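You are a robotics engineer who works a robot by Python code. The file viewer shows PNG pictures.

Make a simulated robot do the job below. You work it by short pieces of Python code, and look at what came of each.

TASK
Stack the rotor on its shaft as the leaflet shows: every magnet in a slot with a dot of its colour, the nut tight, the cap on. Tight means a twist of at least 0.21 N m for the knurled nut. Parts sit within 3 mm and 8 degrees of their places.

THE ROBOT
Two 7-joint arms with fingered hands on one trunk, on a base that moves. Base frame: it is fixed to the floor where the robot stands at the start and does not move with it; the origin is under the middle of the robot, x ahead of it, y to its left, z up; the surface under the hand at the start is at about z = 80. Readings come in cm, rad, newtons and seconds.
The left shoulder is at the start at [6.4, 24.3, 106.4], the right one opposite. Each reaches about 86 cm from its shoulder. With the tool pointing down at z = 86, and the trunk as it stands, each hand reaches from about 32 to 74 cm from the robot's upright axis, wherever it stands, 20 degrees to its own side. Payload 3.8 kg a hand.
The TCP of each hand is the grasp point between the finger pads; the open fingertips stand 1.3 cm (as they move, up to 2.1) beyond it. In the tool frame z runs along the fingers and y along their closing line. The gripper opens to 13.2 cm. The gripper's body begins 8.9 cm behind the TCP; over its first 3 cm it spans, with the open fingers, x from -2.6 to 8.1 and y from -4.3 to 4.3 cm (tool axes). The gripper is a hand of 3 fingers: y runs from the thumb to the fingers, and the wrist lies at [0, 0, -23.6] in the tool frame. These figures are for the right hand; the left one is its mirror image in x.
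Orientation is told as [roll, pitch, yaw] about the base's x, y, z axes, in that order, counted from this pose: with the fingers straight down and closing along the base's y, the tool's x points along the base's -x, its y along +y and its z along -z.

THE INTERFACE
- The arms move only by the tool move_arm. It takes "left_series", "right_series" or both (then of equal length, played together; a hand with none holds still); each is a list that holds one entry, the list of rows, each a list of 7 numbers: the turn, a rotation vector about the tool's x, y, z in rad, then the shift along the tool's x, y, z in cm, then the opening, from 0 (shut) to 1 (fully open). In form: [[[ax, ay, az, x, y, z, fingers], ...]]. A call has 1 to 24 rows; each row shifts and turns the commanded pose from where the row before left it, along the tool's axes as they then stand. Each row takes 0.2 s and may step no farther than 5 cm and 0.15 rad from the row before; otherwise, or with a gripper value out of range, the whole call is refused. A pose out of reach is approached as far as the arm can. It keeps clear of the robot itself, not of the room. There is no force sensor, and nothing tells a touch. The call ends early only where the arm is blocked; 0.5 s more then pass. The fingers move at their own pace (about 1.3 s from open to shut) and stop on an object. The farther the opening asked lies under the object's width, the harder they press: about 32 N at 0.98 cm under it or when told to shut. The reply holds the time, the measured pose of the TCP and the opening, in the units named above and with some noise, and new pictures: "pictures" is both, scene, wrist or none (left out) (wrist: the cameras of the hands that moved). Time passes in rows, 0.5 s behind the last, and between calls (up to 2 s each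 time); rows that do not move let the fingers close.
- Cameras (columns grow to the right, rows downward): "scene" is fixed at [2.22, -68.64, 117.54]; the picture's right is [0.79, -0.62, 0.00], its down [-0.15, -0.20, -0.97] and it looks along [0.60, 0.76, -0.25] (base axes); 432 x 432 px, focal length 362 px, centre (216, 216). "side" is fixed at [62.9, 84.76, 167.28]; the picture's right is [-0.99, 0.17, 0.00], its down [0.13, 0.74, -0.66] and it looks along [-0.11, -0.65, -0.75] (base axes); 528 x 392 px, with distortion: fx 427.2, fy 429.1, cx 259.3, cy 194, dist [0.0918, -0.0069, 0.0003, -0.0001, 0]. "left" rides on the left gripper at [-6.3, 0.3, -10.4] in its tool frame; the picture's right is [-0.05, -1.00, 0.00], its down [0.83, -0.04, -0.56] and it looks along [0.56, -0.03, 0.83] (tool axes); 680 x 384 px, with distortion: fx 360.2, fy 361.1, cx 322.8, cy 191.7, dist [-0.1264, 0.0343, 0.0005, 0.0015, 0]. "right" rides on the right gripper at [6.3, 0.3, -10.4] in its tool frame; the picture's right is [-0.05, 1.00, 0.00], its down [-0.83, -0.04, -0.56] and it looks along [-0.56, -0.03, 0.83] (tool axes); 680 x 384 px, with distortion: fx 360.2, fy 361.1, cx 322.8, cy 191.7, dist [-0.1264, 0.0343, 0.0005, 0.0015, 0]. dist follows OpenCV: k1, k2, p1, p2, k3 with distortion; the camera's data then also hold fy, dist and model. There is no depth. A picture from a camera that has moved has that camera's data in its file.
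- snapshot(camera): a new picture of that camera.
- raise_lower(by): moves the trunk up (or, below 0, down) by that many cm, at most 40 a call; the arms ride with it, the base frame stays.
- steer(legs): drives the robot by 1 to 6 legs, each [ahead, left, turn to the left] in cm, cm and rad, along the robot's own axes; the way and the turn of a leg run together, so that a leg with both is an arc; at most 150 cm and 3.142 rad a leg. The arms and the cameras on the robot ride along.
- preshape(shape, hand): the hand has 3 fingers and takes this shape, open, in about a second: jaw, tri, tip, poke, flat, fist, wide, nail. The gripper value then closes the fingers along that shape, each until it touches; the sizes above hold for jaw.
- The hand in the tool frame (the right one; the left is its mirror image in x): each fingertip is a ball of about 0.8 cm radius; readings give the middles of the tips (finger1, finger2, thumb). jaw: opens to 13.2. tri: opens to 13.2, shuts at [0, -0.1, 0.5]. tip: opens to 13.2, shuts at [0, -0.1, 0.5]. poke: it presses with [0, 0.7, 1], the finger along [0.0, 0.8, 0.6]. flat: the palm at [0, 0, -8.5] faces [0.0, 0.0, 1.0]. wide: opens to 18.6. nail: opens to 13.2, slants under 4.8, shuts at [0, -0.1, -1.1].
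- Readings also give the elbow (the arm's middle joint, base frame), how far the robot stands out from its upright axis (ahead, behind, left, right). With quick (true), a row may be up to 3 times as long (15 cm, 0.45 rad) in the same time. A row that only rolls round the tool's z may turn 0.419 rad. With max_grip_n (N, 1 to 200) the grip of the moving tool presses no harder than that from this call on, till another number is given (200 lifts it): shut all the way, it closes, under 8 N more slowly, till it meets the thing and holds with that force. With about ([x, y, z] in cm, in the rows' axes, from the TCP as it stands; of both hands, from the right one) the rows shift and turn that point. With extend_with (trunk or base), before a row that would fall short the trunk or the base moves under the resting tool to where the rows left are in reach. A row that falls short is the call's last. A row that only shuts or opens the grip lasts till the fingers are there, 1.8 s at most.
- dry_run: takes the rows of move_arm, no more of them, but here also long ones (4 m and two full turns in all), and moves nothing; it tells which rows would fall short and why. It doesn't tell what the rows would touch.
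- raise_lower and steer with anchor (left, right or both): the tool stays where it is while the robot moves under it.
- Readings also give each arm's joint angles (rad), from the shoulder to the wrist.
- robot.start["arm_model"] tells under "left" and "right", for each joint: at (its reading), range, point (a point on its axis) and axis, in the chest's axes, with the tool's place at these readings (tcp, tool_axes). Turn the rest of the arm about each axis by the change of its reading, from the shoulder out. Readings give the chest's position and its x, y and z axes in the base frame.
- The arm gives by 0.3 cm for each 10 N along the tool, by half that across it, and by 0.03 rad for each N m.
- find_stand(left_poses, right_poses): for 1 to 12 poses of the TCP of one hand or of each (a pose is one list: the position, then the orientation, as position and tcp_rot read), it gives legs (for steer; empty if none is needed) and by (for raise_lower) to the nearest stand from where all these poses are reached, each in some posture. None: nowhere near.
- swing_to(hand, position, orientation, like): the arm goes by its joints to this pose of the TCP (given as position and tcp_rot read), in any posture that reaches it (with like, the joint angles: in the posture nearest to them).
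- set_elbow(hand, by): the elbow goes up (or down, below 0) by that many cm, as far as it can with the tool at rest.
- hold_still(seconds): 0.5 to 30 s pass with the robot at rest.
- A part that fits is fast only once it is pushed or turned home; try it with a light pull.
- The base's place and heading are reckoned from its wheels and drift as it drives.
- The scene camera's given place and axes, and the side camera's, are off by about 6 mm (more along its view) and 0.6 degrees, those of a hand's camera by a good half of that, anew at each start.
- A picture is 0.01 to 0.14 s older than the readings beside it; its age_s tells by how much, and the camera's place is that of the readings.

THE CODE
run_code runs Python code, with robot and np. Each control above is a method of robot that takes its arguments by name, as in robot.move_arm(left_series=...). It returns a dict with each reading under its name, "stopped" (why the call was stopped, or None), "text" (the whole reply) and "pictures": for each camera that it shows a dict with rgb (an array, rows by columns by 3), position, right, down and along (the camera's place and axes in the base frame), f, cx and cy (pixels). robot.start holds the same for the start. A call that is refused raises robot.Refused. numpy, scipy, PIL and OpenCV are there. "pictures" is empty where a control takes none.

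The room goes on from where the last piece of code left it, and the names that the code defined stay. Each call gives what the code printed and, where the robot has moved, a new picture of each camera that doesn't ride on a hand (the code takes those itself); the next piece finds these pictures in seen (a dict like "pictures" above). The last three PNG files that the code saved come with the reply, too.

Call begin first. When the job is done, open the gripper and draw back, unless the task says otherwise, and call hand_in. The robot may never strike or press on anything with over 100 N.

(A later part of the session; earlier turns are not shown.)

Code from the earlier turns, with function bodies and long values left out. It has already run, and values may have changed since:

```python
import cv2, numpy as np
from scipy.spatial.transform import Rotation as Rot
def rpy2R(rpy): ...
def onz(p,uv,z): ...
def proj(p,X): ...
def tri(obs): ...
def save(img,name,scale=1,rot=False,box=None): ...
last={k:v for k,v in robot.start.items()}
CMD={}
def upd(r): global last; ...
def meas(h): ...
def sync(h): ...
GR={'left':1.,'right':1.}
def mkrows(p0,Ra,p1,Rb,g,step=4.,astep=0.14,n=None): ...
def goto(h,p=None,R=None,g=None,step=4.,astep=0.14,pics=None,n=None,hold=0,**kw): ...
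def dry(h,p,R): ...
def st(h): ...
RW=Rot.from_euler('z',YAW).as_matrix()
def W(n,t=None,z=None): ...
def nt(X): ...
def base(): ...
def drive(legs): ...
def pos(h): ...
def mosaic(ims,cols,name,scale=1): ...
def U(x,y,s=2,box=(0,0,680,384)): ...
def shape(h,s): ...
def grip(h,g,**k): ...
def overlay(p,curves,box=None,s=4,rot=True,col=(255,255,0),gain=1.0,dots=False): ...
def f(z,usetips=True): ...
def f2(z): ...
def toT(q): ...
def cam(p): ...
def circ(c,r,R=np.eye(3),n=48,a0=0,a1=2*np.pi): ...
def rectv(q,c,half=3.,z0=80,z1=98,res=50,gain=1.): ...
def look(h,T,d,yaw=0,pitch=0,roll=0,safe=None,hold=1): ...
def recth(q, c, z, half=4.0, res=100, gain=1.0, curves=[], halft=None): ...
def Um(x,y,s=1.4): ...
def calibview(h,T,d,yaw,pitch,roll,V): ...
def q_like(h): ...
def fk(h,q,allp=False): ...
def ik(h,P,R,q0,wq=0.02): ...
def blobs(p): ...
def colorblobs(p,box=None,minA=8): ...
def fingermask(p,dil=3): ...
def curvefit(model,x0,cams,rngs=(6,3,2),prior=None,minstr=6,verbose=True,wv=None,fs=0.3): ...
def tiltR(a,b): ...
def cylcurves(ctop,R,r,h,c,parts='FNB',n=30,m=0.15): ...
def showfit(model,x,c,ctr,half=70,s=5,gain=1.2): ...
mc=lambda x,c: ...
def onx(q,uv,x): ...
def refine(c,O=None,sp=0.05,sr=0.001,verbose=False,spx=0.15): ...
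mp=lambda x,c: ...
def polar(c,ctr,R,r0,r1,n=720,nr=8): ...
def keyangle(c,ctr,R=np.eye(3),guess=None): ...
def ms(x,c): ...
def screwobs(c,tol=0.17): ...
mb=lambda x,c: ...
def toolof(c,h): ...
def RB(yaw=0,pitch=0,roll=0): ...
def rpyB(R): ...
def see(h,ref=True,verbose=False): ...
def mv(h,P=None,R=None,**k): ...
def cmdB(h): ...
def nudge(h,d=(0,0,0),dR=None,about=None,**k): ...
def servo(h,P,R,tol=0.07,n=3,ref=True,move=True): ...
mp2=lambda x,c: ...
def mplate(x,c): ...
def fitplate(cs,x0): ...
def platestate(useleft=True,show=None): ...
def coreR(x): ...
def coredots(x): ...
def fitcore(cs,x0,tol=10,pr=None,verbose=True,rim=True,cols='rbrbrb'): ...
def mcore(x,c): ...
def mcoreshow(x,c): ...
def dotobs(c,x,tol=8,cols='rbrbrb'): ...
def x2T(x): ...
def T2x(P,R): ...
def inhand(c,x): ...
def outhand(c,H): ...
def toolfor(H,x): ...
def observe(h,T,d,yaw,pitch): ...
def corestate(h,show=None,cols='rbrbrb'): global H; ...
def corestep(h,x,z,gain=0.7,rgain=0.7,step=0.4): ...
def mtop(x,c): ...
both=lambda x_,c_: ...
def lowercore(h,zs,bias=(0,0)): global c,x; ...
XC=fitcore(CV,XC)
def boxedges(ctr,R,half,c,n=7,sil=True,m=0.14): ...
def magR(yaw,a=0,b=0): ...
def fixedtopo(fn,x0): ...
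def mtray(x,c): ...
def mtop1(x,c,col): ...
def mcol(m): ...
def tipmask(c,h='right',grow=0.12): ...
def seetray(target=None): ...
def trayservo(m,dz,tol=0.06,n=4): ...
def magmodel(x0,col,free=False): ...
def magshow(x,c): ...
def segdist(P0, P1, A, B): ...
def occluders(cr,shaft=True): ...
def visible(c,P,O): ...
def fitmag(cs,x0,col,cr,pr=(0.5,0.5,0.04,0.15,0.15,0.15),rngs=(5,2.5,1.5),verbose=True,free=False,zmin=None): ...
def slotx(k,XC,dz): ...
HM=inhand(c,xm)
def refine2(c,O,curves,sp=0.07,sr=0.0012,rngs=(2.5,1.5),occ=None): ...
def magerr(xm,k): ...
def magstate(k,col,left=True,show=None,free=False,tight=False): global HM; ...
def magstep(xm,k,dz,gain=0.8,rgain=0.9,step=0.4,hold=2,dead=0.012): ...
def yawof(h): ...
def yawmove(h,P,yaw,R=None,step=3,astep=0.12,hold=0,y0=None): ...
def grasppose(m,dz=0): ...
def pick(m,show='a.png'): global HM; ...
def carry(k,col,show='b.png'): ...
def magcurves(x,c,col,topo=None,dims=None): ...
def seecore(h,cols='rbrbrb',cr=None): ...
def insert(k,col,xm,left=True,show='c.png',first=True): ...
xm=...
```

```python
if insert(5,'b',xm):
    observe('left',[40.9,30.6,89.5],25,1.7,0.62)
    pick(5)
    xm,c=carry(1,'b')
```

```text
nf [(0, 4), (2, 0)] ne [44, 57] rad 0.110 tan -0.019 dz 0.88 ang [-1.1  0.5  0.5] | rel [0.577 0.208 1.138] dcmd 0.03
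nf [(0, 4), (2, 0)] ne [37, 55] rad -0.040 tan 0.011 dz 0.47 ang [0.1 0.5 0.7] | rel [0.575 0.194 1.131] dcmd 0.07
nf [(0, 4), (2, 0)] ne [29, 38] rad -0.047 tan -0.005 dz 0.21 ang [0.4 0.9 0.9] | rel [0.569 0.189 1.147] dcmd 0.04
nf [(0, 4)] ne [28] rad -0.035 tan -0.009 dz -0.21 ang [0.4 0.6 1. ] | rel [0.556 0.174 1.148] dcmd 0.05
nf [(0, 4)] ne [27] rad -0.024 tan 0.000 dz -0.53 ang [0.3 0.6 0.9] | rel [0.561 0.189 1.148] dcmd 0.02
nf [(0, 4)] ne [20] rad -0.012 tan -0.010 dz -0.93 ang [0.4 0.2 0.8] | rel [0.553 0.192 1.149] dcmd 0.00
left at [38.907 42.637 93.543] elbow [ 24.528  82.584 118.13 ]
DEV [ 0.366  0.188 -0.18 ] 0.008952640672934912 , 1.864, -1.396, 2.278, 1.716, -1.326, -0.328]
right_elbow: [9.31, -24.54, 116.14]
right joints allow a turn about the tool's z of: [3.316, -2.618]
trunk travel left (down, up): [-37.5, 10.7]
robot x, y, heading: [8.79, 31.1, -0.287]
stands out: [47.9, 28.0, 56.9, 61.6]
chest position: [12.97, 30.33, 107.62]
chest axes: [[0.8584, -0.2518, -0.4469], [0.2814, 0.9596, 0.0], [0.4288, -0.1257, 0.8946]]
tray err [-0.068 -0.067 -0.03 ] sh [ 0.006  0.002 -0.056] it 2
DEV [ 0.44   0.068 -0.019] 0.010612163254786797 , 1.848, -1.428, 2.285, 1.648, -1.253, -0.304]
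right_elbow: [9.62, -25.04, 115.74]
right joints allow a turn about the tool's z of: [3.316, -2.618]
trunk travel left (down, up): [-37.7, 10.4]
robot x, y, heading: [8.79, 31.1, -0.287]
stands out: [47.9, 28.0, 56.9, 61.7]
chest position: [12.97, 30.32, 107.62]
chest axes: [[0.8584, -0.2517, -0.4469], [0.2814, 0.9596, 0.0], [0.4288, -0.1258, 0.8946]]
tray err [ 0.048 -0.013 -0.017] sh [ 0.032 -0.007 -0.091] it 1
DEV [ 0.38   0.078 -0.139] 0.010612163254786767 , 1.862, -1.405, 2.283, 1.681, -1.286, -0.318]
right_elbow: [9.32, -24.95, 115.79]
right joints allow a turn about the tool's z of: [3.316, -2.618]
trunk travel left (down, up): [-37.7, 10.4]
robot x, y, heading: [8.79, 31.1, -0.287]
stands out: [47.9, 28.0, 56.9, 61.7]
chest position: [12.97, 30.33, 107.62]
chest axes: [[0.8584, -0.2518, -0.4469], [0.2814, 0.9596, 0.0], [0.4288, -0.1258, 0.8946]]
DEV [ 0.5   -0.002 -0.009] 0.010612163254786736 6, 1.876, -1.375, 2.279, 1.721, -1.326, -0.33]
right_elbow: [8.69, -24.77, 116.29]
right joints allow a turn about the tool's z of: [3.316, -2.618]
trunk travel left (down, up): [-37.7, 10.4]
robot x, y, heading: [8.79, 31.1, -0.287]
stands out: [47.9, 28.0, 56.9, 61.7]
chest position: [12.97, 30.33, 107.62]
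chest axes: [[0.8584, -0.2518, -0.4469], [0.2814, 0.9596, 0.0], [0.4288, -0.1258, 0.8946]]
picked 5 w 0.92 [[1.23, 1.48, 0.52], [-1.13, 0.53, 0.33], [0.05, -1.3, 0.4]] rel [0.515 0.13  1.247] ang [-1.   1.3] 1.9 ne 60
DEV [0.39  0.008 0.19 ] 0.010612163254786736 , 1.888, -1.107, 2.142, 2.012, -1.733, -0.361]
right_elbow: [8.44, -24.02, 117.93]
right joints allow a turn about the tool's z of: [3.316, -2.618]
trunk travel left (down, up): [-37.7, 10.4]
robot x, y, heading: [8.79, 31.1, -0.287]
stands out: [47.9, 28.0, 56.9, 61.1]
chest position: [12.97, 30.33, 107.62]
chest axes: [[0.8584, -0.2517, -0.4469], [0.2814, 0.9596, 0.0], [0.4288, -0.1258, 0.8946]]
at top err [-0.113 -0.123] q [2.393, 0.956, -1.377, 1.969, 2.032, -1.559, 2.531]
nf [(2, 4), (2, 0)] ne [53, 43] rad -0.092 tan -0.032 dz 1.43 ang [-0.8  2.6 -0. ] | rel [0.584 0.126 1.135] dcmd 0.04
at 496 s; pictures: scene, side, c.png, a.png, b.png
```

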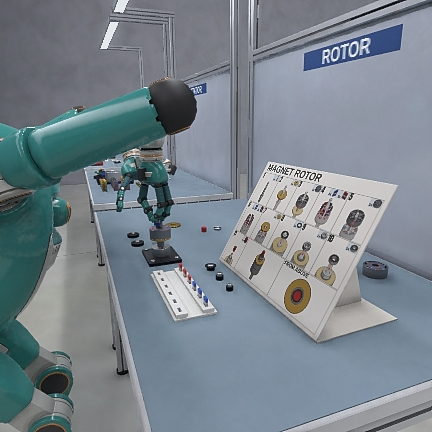

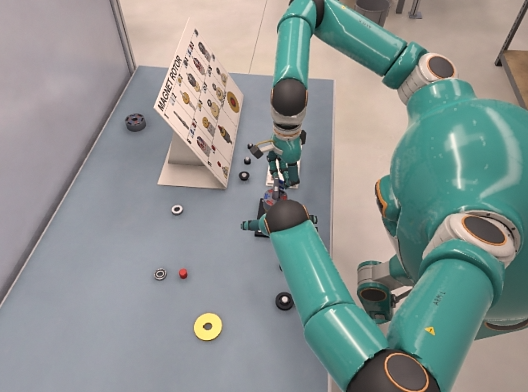

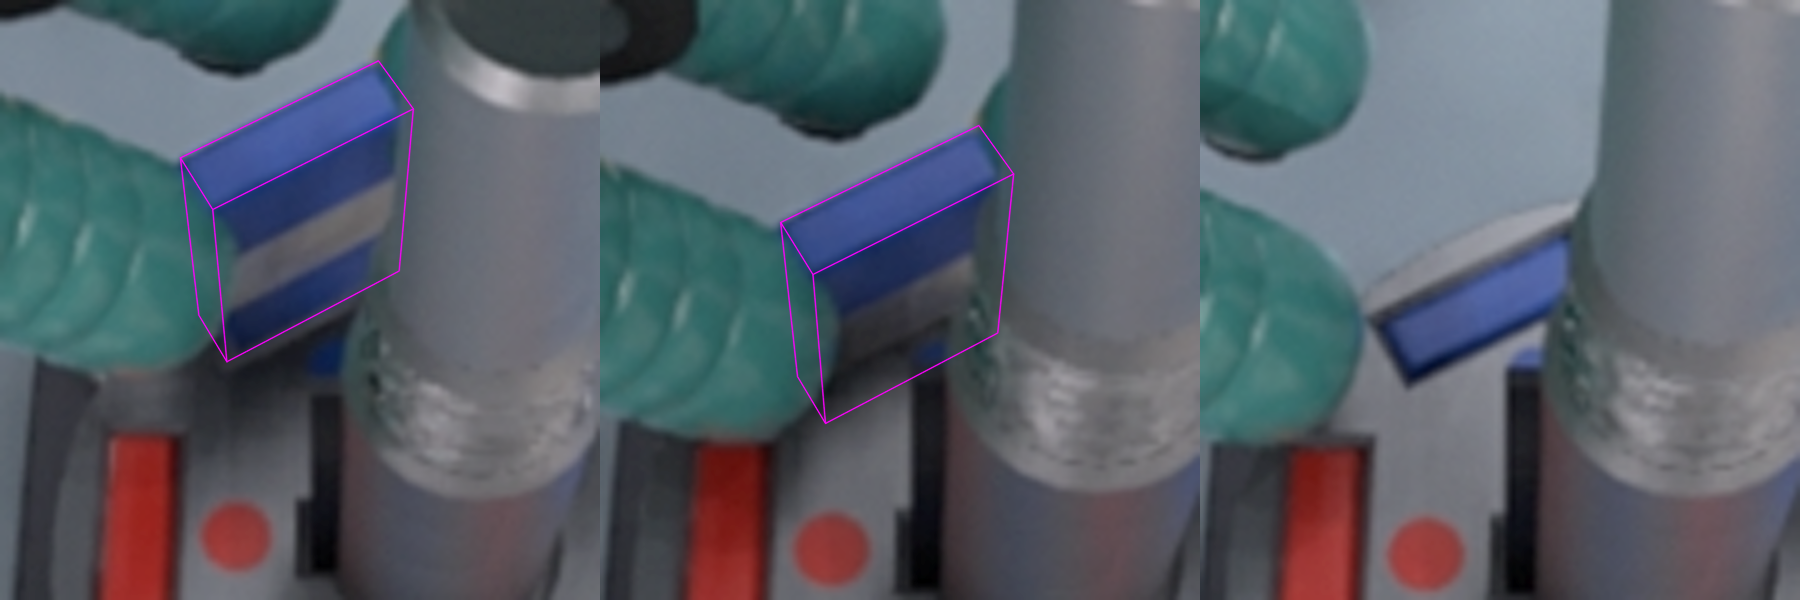

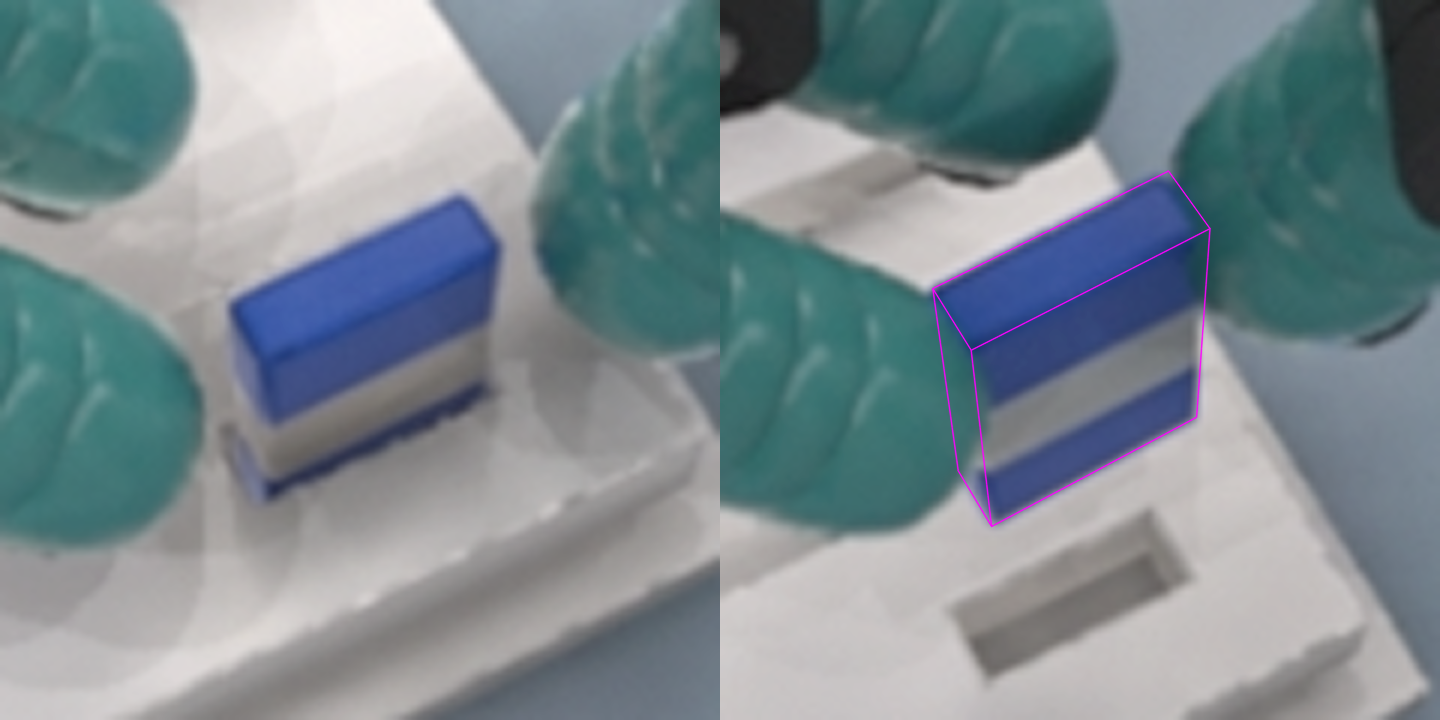

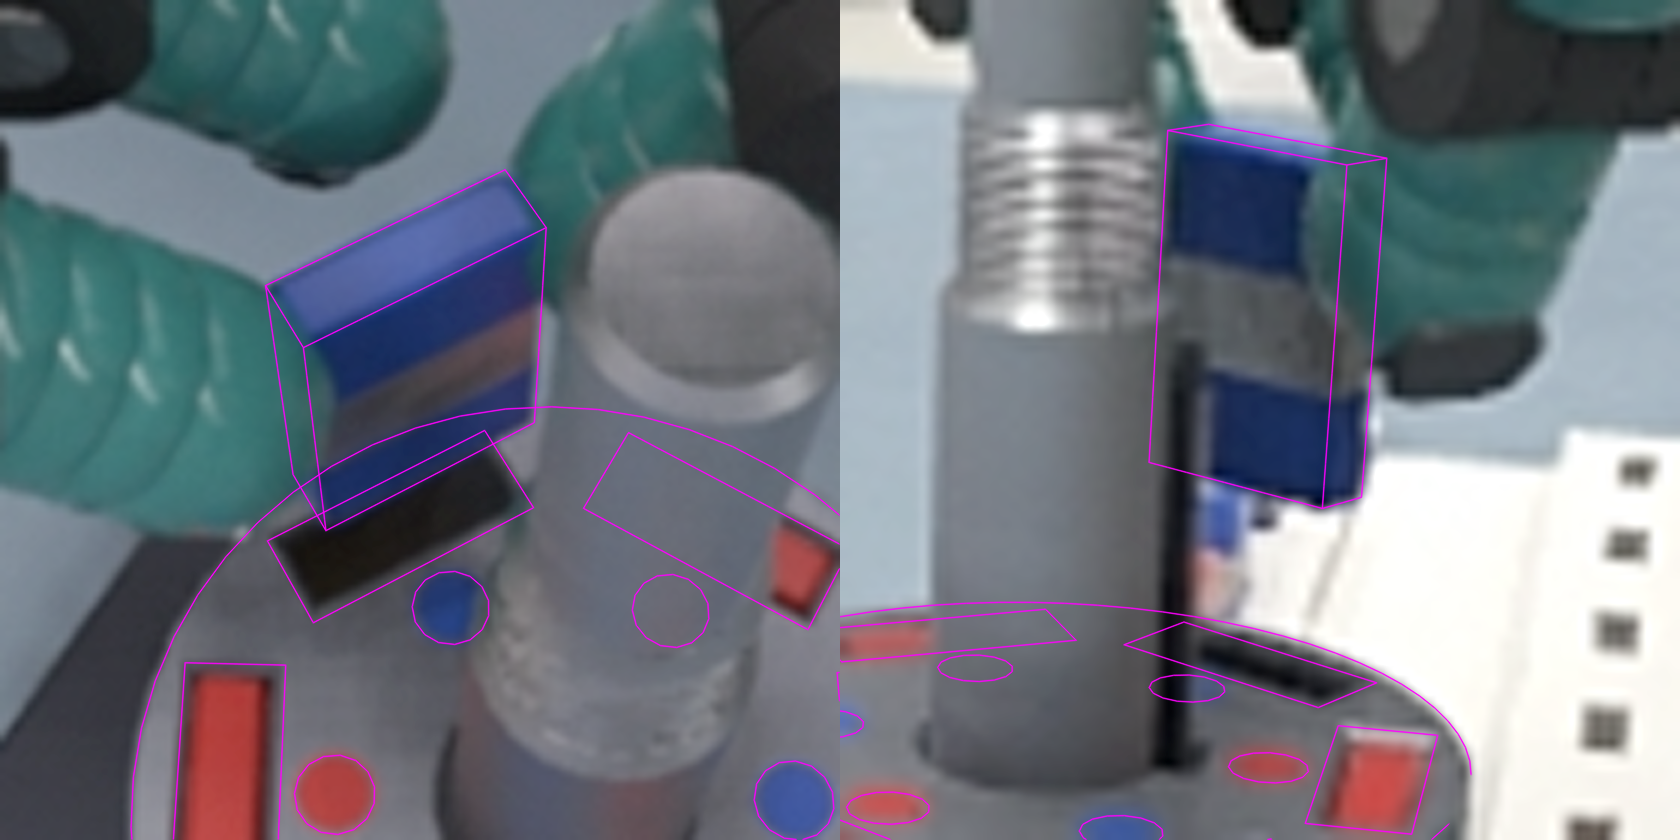

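```python
import inspect
_goto=goto
def goto(h,p=None,R=None,g=None,step=4.,astep=0.14,pics=None,n=None,hold=0,**kw):
    p0,Ra=CMD[h]
    p=p0 if p is None else np.array(p,float)
    R=Ra if R is None else (rpy2R(R) if np.ndim(R)==1 else np.array(R))
    if g is None: g=GR[h]
    rows=mkrows(p0,Ra,p,R,g,step,astep,n)+[[0,0,0,0,0,0,float(g)]]*hold
    for i in range(0,len(rows),24):
        r=upd(robot.move_arm(**{h+'_series':[rows[i:i+24]]},**kw));GR[h]=g
        if r.get('stopped'):
            sync(h);raise RuntimeError('stopped: '+str(r['stopped']))
    CMD[h]=(p,R)
    pm,Rm=meas(h)
    e=np.linalg.norm(pm-p);ea=np.linalg.norm(Rot.from_matrix(R.T@Rm).as_rotvec())
    if e>0.7 or ea>0.03: print('DEV',h,nt(pm-p),round(ea,3))
    return r
if insert(1,'b',xm):
    yawmove('right',[36,26,101],0.3);grip('right',1)
    observe('right',[40.9,30.6,87],27,0.3,0.1)
    c=seecore('right');cl=seecore('left')
    mosaic([showfit(lambda x,c:[],None,q,XC[:3],half=60,s=7) for q in (c,cl)],2,'a.png')
```

```text
nf [(2, 4), (2, 0)] ne [54, 42] rad -0.021 tan 0.021 dz 0.95 ang [-1.   1.  -0.2] | rel [0.579 0.13  1.153] dcmd -0.03
nf [(2, 4), (2, 0)] ne [52, 38] rad -0.018 tan -0.035 dz 0.55 ang [-0.9  1.  -0.2] | rel [0.577 0.126 1.151] dcmd -0.08
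nf [(2, 4), (2, 0)] ne [37, 25] rad -0.019 tan 0.022 dz 0.17 ang [0.2 1.2 0.2] | rel [0.601 0.141 1.123] dcmd -0.01
nf [(2, 4)] ne [30] rad -0.014 tan 0.035 dz -0.19 ang [0.2 1.2 0.3] | rel [0.6   0.139 1.123] dcmd -0.03
nf [(2, 4)] ne [28] rad -0.014 tan 0.048 dz -0.55 ang [0.1 1.2 0.3] | rel [0.603 0.143 1.123] dcmd -0.03
nf [(2, 4)] ne [26] rad -0.008 tan -0.023 dz -0.93 ang [0.2 1.8 0. ] | rel [0.61  0.141 1.123] dcmd -0.05
right at [33.65  28.863 99.844] elbow [ 38.5     0.262 117.13 ]
at 513 s; pictures: scene, side, c.png, a.png
```

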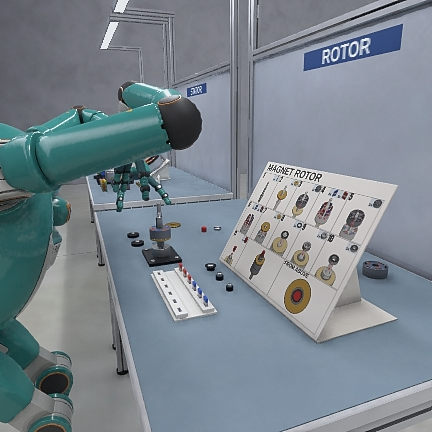

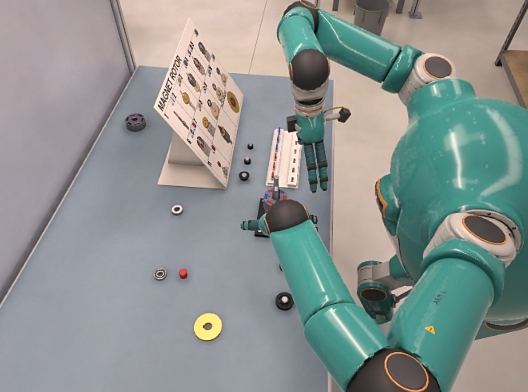

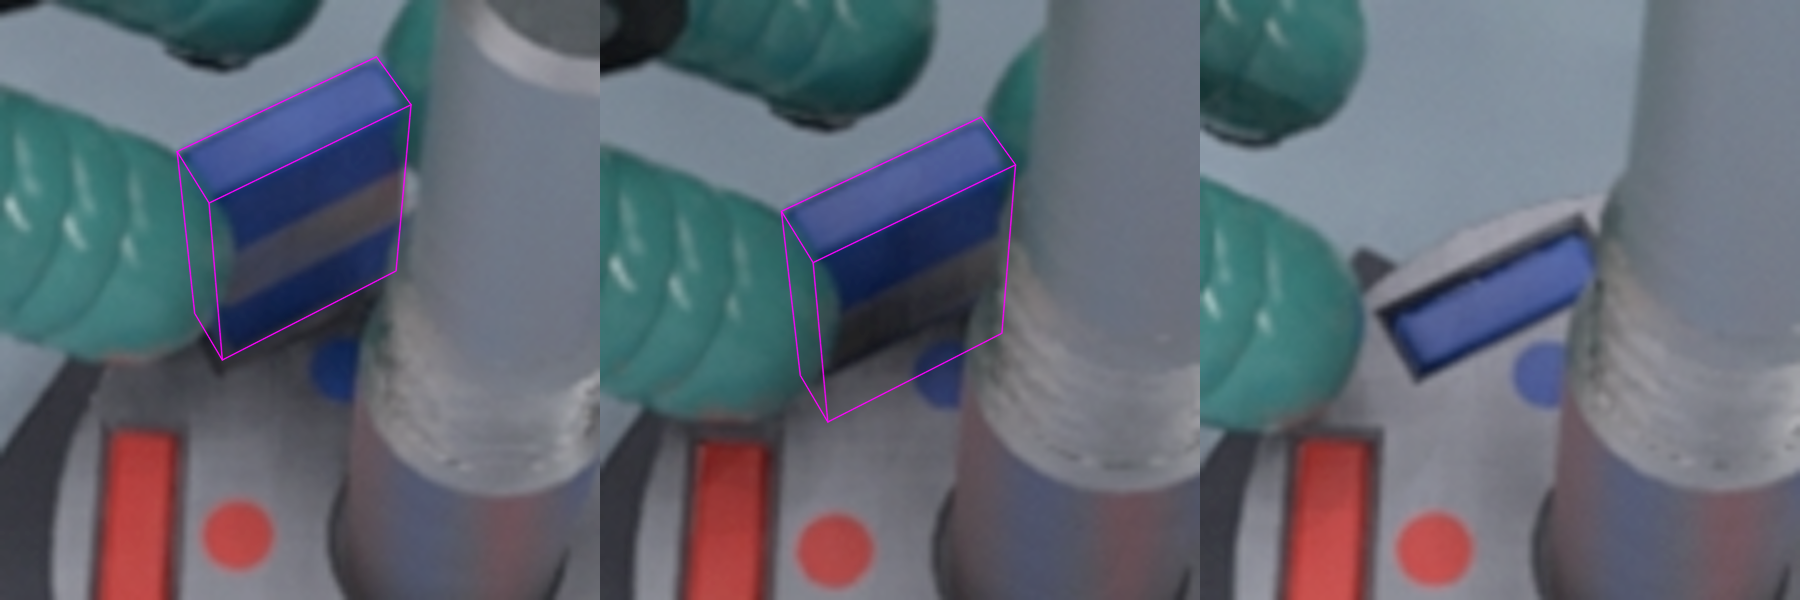

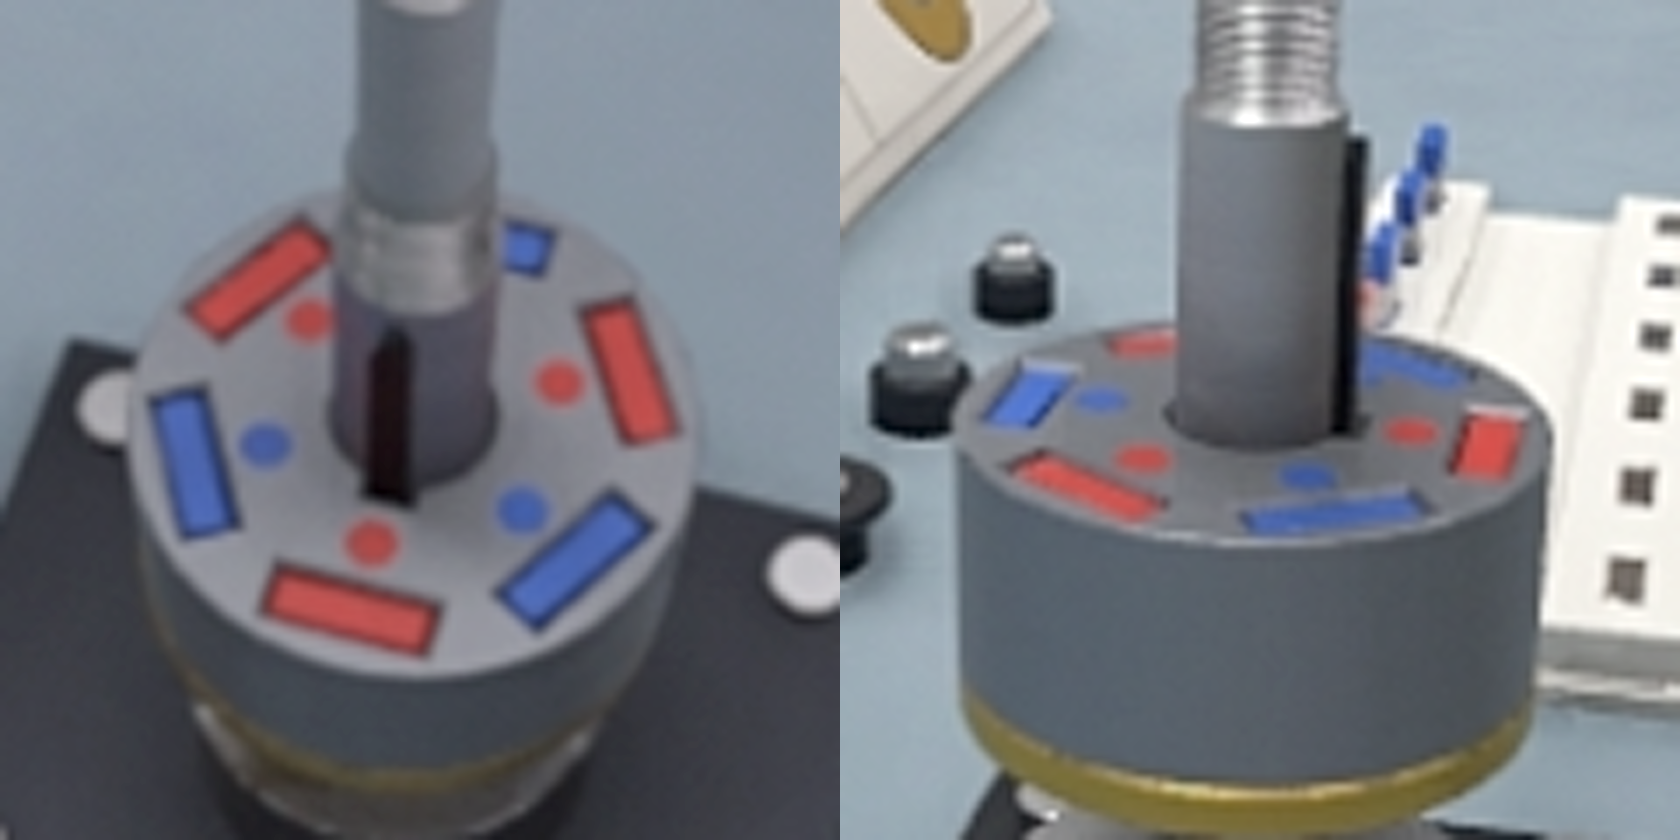

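```python
mv('left',[38,52,100],RB(1.7,0.3));mv('left',[34,58,106],RB(1.7))
shape('right','jaw')
mv('right',[40,10,108],RB(-0.7));mv('right',[45,-8,112],RB(-1.4,-0.35))
E1=see('right',ref=False)
mv('right',[45,-8,112],RB(-0.8,-0.45));E2=see('right',ref=False)
mv('right',[42,-8,112],RB(-2.1,-0.35));E3=see('right',ref=False)
save(E1,'a.png',2,rot=True);save(E2,'b.png',2,rot=True);save(E3,'c.png',2,rot=True)
```

```text
DEV right [ 1.319  0.132 -0.42 ] 0.369
at 523 s; pictures: scene, side, a.png, b.png, c.png
```

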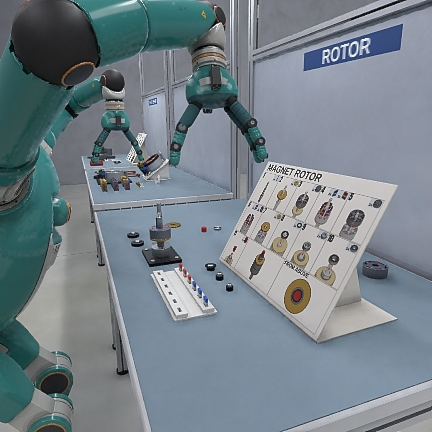

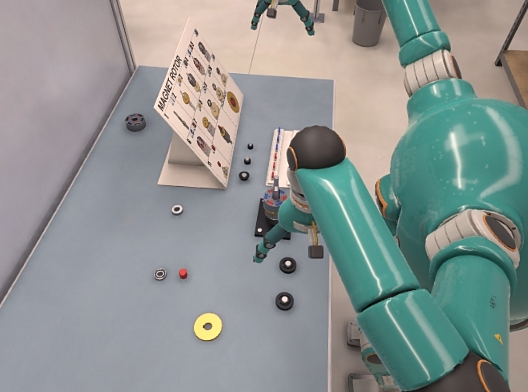

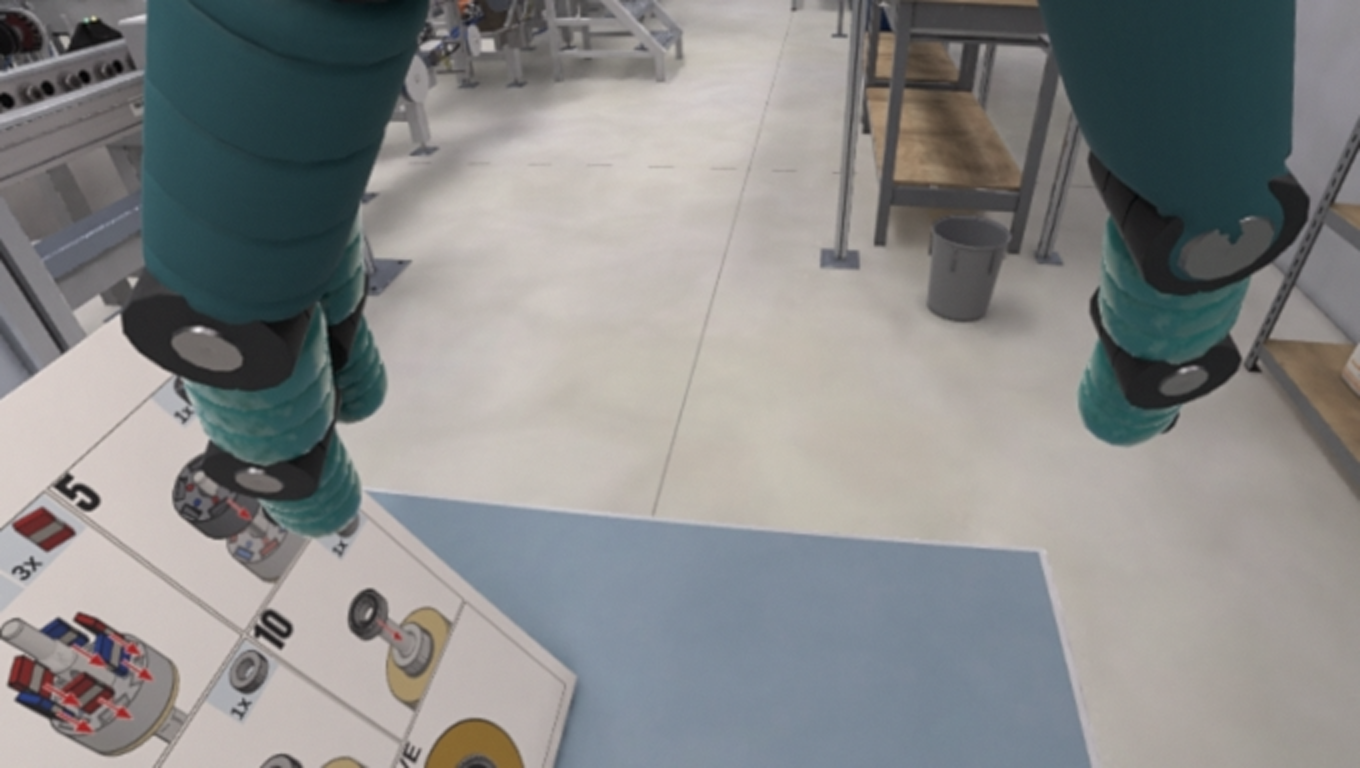

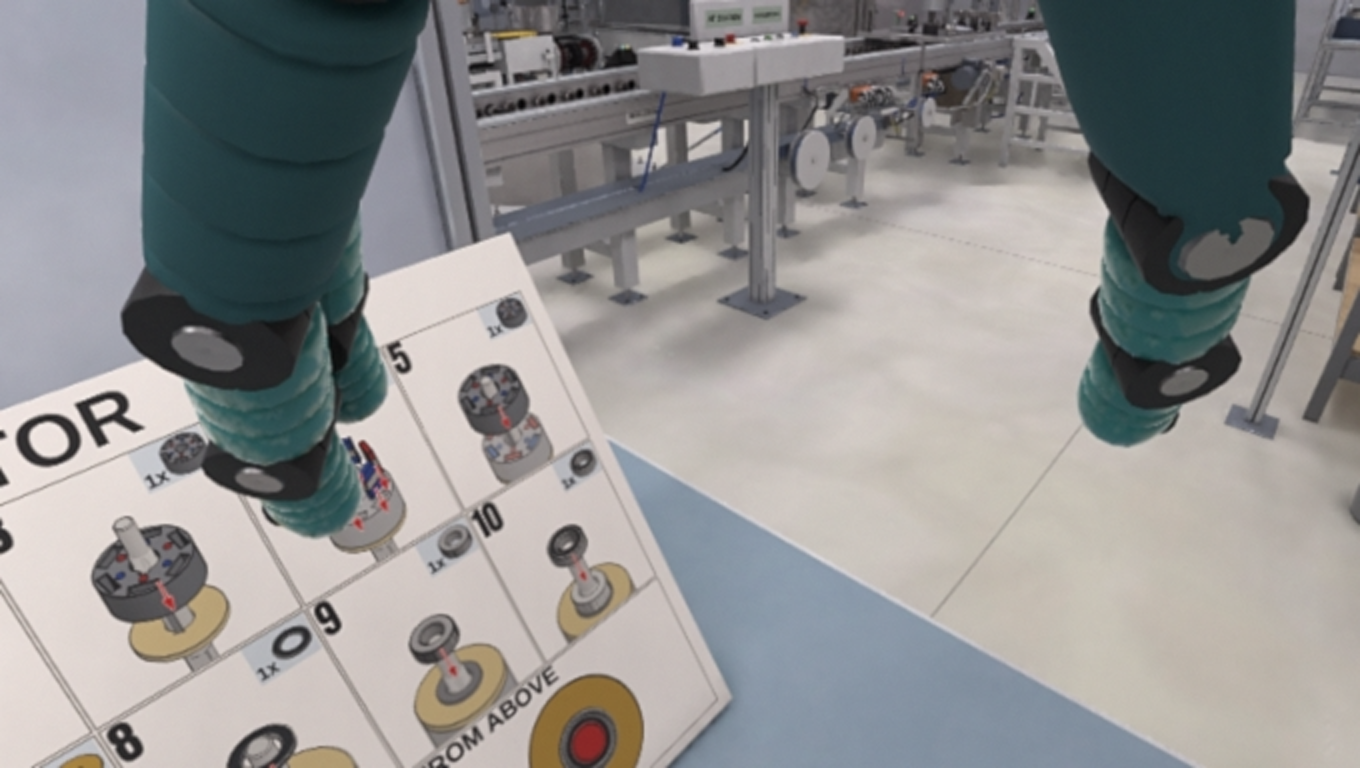

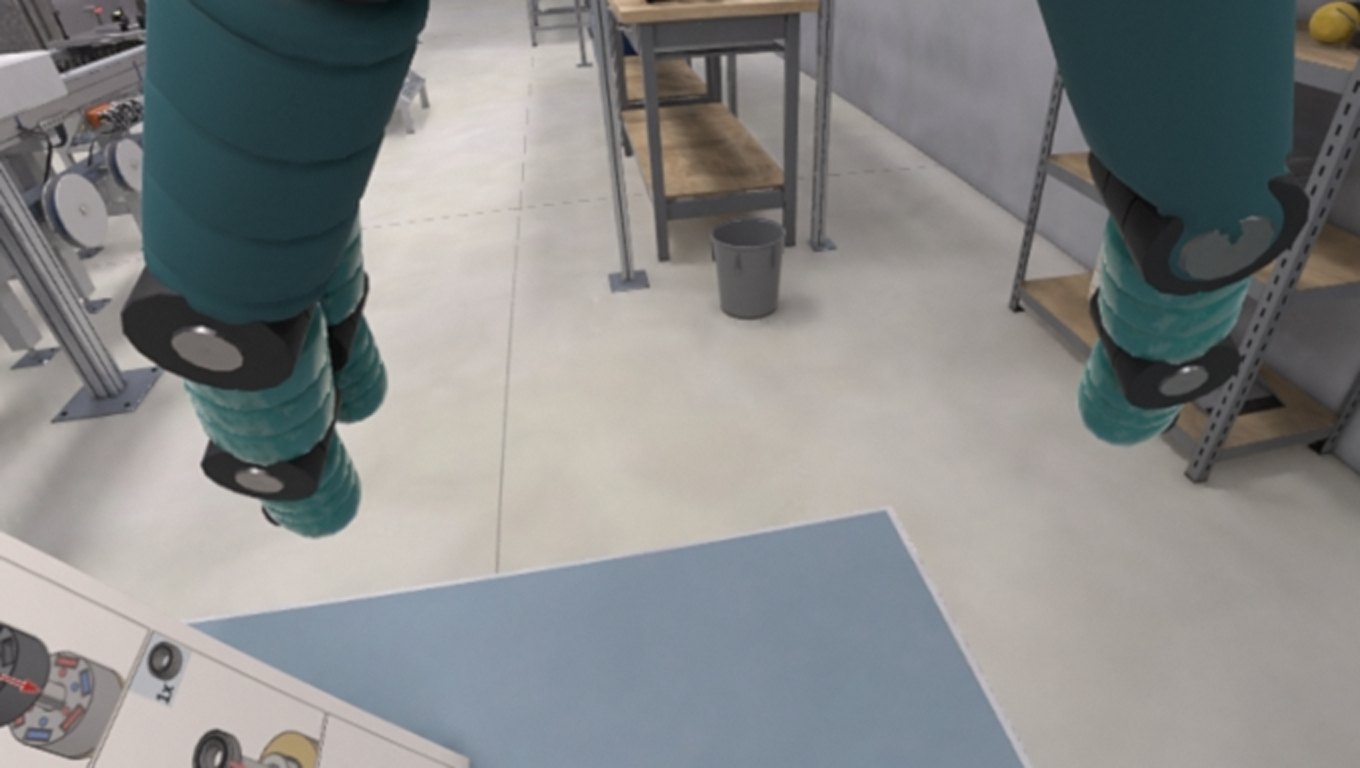

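```python
print(last['text'][:100]);st('right')
sync('right');r=grip('right',1);print(nt(last['right_position']),nt(CMD['right'][0]),r['text'][-300:]);sync('right')
for nm,c_,xy,z in [('ctl foot',E2,(762,300),0),('ctl box',E2,(680,92),100),('mach leg',E2,(628,297),0),('mach leg2',E2,(574,277),0),('bin',E1,(958,318),0),('postfoot',E1,(840,260),0),('shelf1',E3,(1017,308),0),('shelf2',E3,(1196,480),0),('table corner',E1,(1044,551),80.15),('edge',E1,(370,490),80.15),('edge',E2,(610,440),80.15)]:
    print(nm,onz(c_,U(*xy),z))
sd=toT(seen['side']);sc_=toT(seen['scene'])
print('post',tri([(E2,U(478,120)),(sd,(122,25))]))
for nm,a,z in [('core2',(135,119),82.6),('farR',(139,66),80.15),('nearR',(334,80),80.15),('plate2',(208,326),80.6),('nut',(177,209),81.1),('leafletfoot',(158,184),80.2),('shaftbase',(260,231),81.5)]: print(nm,onz(sd,a,z))
print(onz(sc_,(375,264),82.6),onz(sc_,(397,319),80.2))
```

```text
taken
right [39.34, -19.77, 111.58] [0.02, -0.37, -2.025] w 13.09 q [2.941, 1.56, -2.049, 1.742, 1.843, -2.018, 0.747] elb [14.85, -20.48, 126.33]
[ 43.339  -7.863 111.56 ] [ 43.319  -7.868 111.58 ] low a turn about the tool's z of: [2.269, -3.665]
trunk travel left (down, up): [-37.7, 10.4]
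robot x, y, heading: [8.79, 31.1, -0.287]
stands out: [52.0, 28.0, 57.3, 55.9]
chest position: [12.91, 30.44, 107.55]
chest axes: [[0.8584, -0.2517, -0.447], [0.2814, 0.9596, 0.0], [0.429, -0.1258, 0.8945]]
ctl foot [ 205.626 -210.679    0.   ]
ctl box [132.745 -95.089 100.   ]
mach leg [ 250.775 -178.422    0.   ]
mach leg2 [ 286.672 -178.404    0.   ]
bin [  -5.97 -200.98    0.  ]
postfoot [  31.32  -237.647    0.   ]
shelf1 [ -93.924 -182.632    0.   ]
shelf2 [-91.592 -94.618   0.   ]
table corner [ 25.903 -33.404  80.15 ]
edge [ 77.6   -33.878  80.15 ]
edge [ 83.43  -33.845  80.15 ]
post (array([ 93.674, -27.972, 103.769]), [array([ 14.9, -33.8]), array([  2.2, -20.9])])
core2 [86.688  0.028 82.6  ]
farR [ 95.549 -31.581  80.15 ]
nearR [ 25.867 -31.647  80.15 ]
plate2 [51.786 61.717 80.6  ]
nut [65.921 32.014 81.1  ]
leafletfoot [73.528 23.308 80.2  ]
shaftbase [43.719 36.736 81.5  ]
[90.748 -0.214 82.6  ] [ 77.864 -19.231  80.2  ]
at 523 s; pictures: scene, side
```

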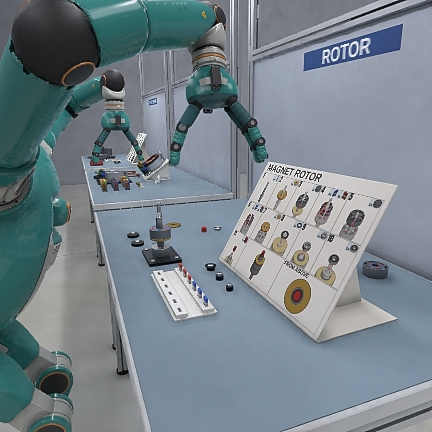

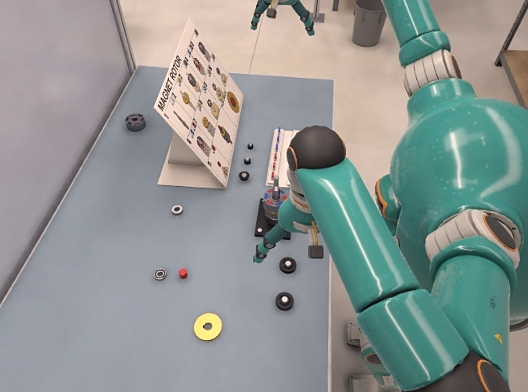

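```python
mv('right',[42,2,108],RB(-0.7));mv('right',[36,8,106],RB(0));st('right')
mv('left',[34,56,106],RB(1.7))
r=drive([[-6,0,0],[0,-125,0]])
r=drive([[0,0,np.pi/2]])
r=drive([[0,-46,0]])
for h in('left','right'): print(h,pos(h),rpyB(cmdB(h)[1]),nt(last[h+'_elbow']))
```

```text
right [36.78, -2.39, 106.09] [-0.002, 0.004, -0.286] w 13.09 q [2.644, 1.625, -1.574, 2.161, 2.192, -1.737, -0.464] elb [15.1, -21.89, 123.34]
base n,t [ -5.833 -94.337] heading rel 0.0010000000000000009 out [43.0, 28.0, 56.0, 56.6] chest [ -2.192 -94.455 107.53 ] [-37.6, 10.6]
base n,t [ -6.519 -94.414] heading rel 1.592 out [43.0, 28.0, 56.1, 56.5] chest [ -6.334 -90.295 107.51 ] [-37.6, 10.6]
base n,t [ 39.982 -93.321] heading rel 1.592 out [43.0, 28.0, 56.0, 56.6] chest [ 39.915 -89.443 107.57 ] [-37.6, 10.6]
left [ 16.043 -59.553 105.92 ] [-2.995 -0.003  0.003] [ -9.924 -73.016 123.34 ]
right [ 63.992 -56.617 106.1  ] [1.586 0.    0.005] [ 89.334 -71.335 122.94 ]
at 548 s; pictures: scene, side
```

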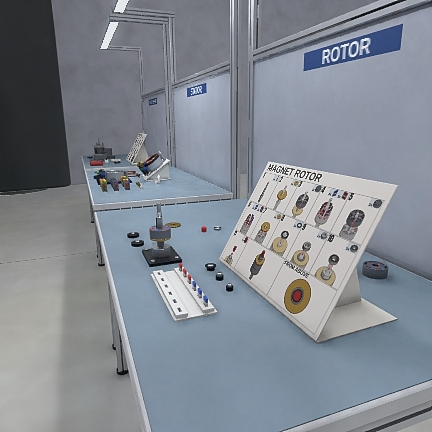

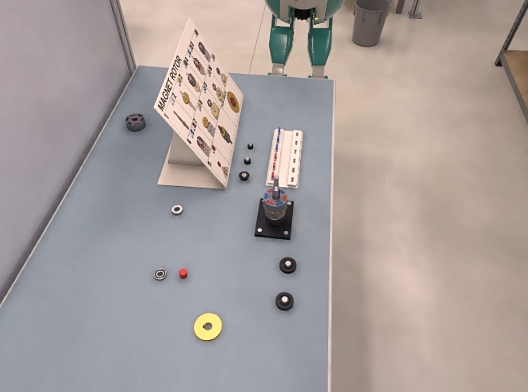

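```python
def mvs(h,P,R=None,**k):
    R=cmdB(h)[1] if R is None else R
    t=dry(h,W(P),RW@R)['text']
    if not t.startswith('every'): raise RuntimeError(t[:400])
    return mv(h,P,R,**k)
mvs('right',[70,-50,104],RB(1.5,-0.25),hold=1);E1=see('right',ref=False);print(nt(last['right_elbow']))
mvs('right',[82,-48,104],RB(1.5,-0.25),hold=1);E2=see('right',ref=False);print(nt(last['right_elbow']));st('right')
def lines(c):
    L=[[(26,-33.5,80.15),(96,-33.5,80.15),(96,30,80.15)],[(96,-33.5,80.15),(96,-33.5,120)],[(56,-21,80.15),(71.3,-21,106.3),(71.3,21.6,106.3)]]
    out=[]
    for l in L:
        P=np.vstack([np.linspace(l[i],l[i+1],30) for i in range(len(l)-1)]);d=(P-c['position']);ok=(d@c['along'])>0.6*np.linalg.norm(d,axis=1);
        if ok.sum()>1: out.append(proj(c,P[ok]))
    out.append(proj(c,circ([87.3,-1.8,82.65],2.92)));return out
save(overlay(E1,lines(E1),s=2,col=(255,0,255)),'a.png');save(overlay(E2,lines(E2),s=2,col=(255,0,255)),'b.png')
```

```text
[ 91.833 -74.519 120.   ]
[ 93.924 -79.502 117.91 ]
right [65.14, -69.19, 104.09] [0.002, -0.25, 1.22] w 13.09 q [2.436, 1.963, -1.566, 1.941, 1.808, -1.648, -0.988] elb [67.68, -102.77, 117.91]
at 550 s; pictures: scene, side, a.png, b.png
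```

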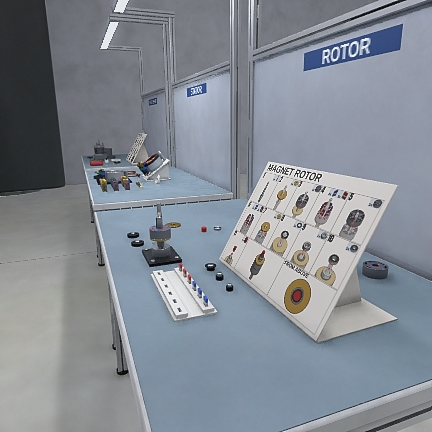

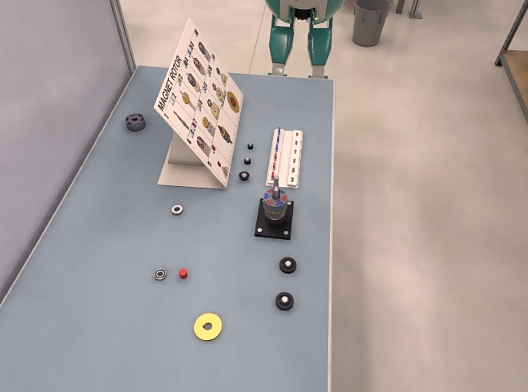

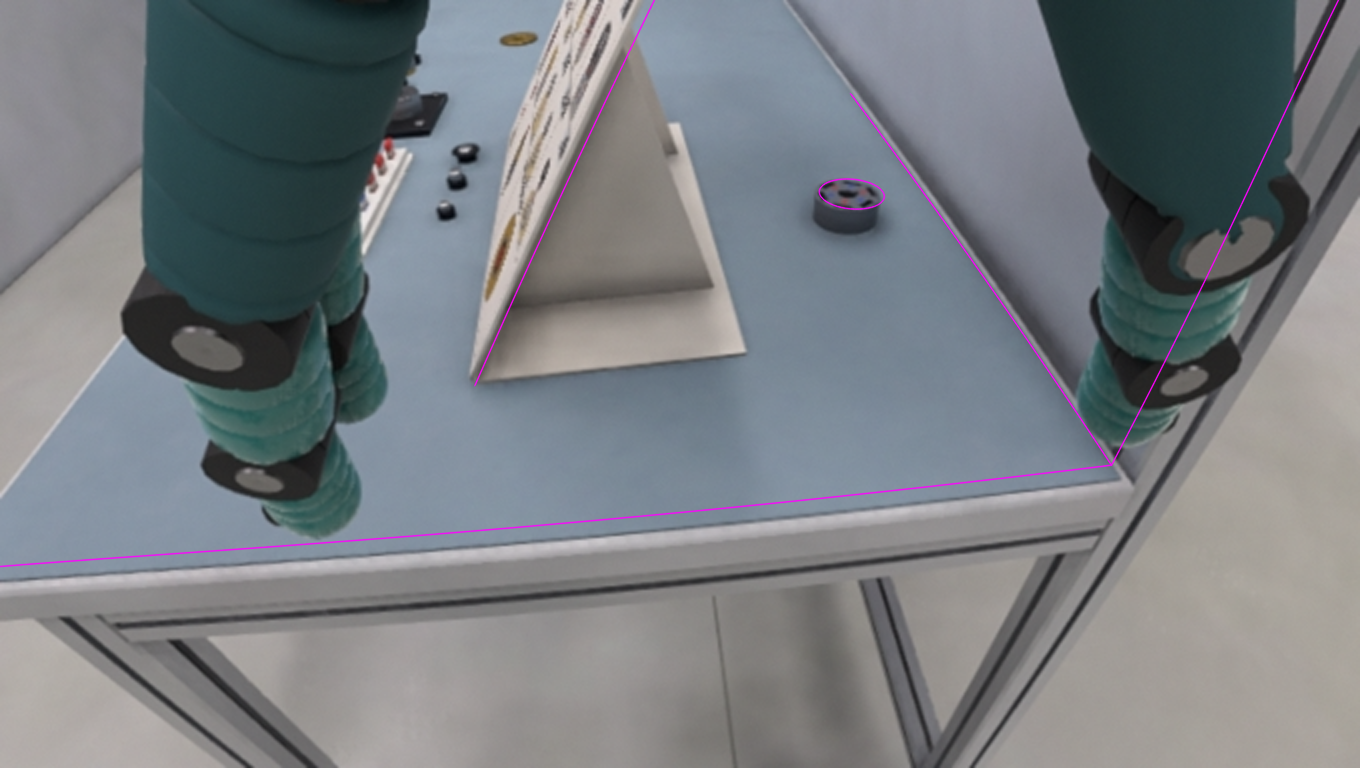

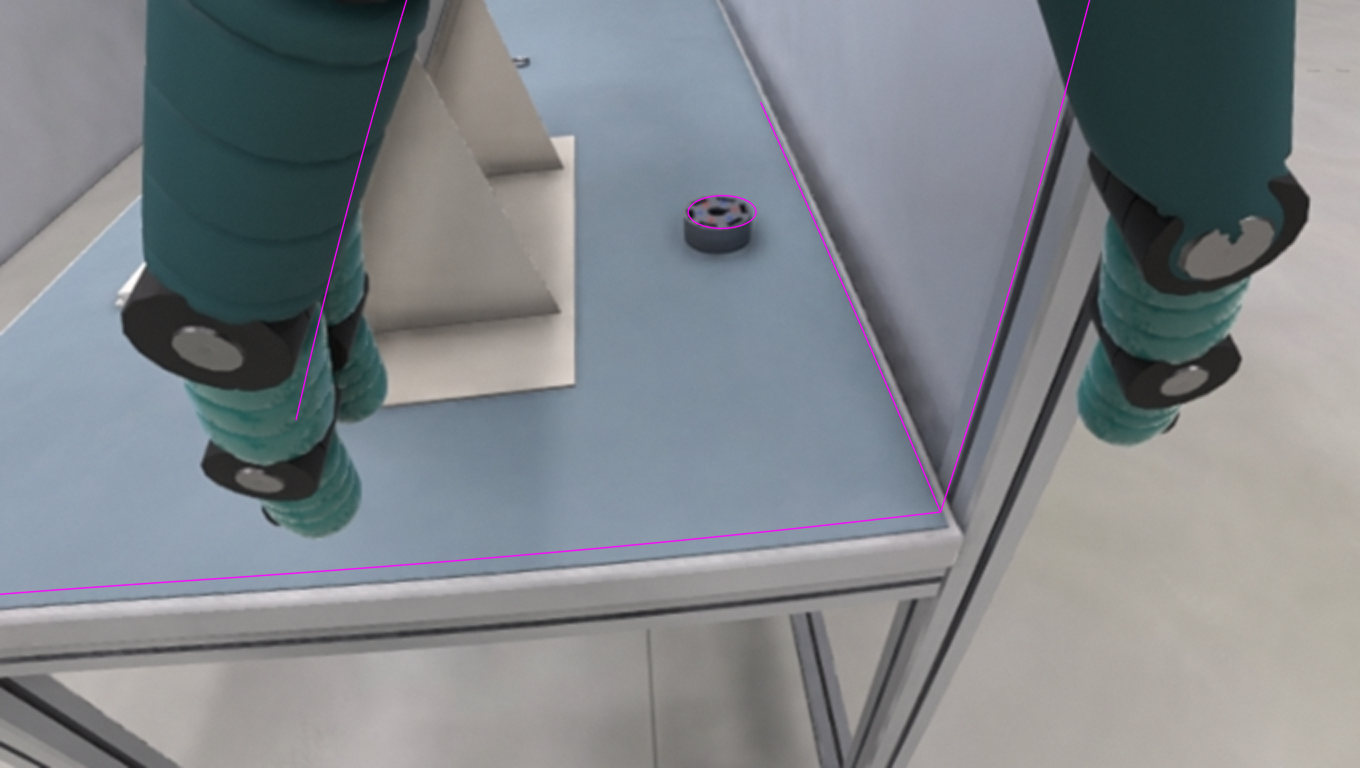

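```python
def armpts(h):
    P,R,pts=fk(h,last[h+'_joint angles'],True);return nt(pts[[1,3,5]])
mvs('right',[84,-44,100],RB(1.57),g=0.6);print(armpts('right'))
mvs('right',[85,-35,98],RB(1.57),hold=1);print(armpts('right'));st('right');base()
```

```text
[[ 63.029 -84.374 109.195]
 [ 91.418 -72.603 119.359]
 [ 83.88  -43.992 123.724]]
[[ 63.168 -84.3   108.627]
 [ 86.883 -64.925 119.114]
 [ 84.982 -35.185 121.609]]
right [71.47, -57.52, 97.95] [-0.004, -0.001, 1.287] w 7.95 q [2.297, 1.454, -1.782, 1.148, 1.922, -1.618, -1.414] elb [64.93, -86.48, 119.3]
base n,t [ 39.972 -93.324] heading rel 1.592 out [61.5, 28.0, 56.0, 54.8] chest [ 39.977 -89.372 107.32 ] [-37.6, 10.6]
at 553 s; pictures: scene, side
```

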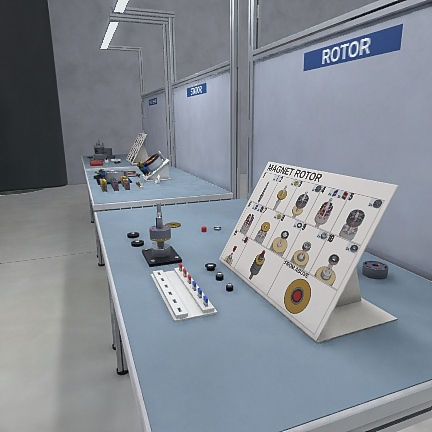

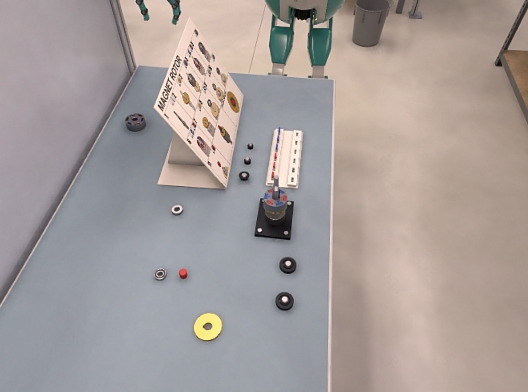

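```python
r=upd(robot.set_elbow(hand='right',by=3));print(armpts('right'),last['stands out']);st('right')
r=drive([[16,0,0]]);print(armpts('right'),pos('right'))
c=see('right',ref=False);save(overlay(c,lines(c),s=2,col=(255,0,255)),'a.png')
```

```text
[[ 63.074 -84.432 109.008]
 [ 85.616 -65.009 121.753]
 [ 84.903 -35.111 121.612]] [61.4, 28.0, 56.1, 53.8]
right [71.49, -57.49, 97.92] [-0.004, -0.001, 1.287] w 7.95 q [2.496, 1.412, -2.129, 1.141, 2.075, -1.515, -1.461] elb [63.66, -86.49, 121.78]
base n,t [ 39.371 -77.209] heading rel 1.589 out [61.5, 28.0, 56.0, 53.8] chest [ 39.409 -73.154 107.37 ] [-37.5, 10.7]
[[ 62.521 -68.22  109.038]
 [ 85.061 -48.768 121.745]
 [ 84.319 -18.87  121.593]] [ 84.403 -18.802  98.04 ]
at 555 s; pictures: scene, side, a.png
```

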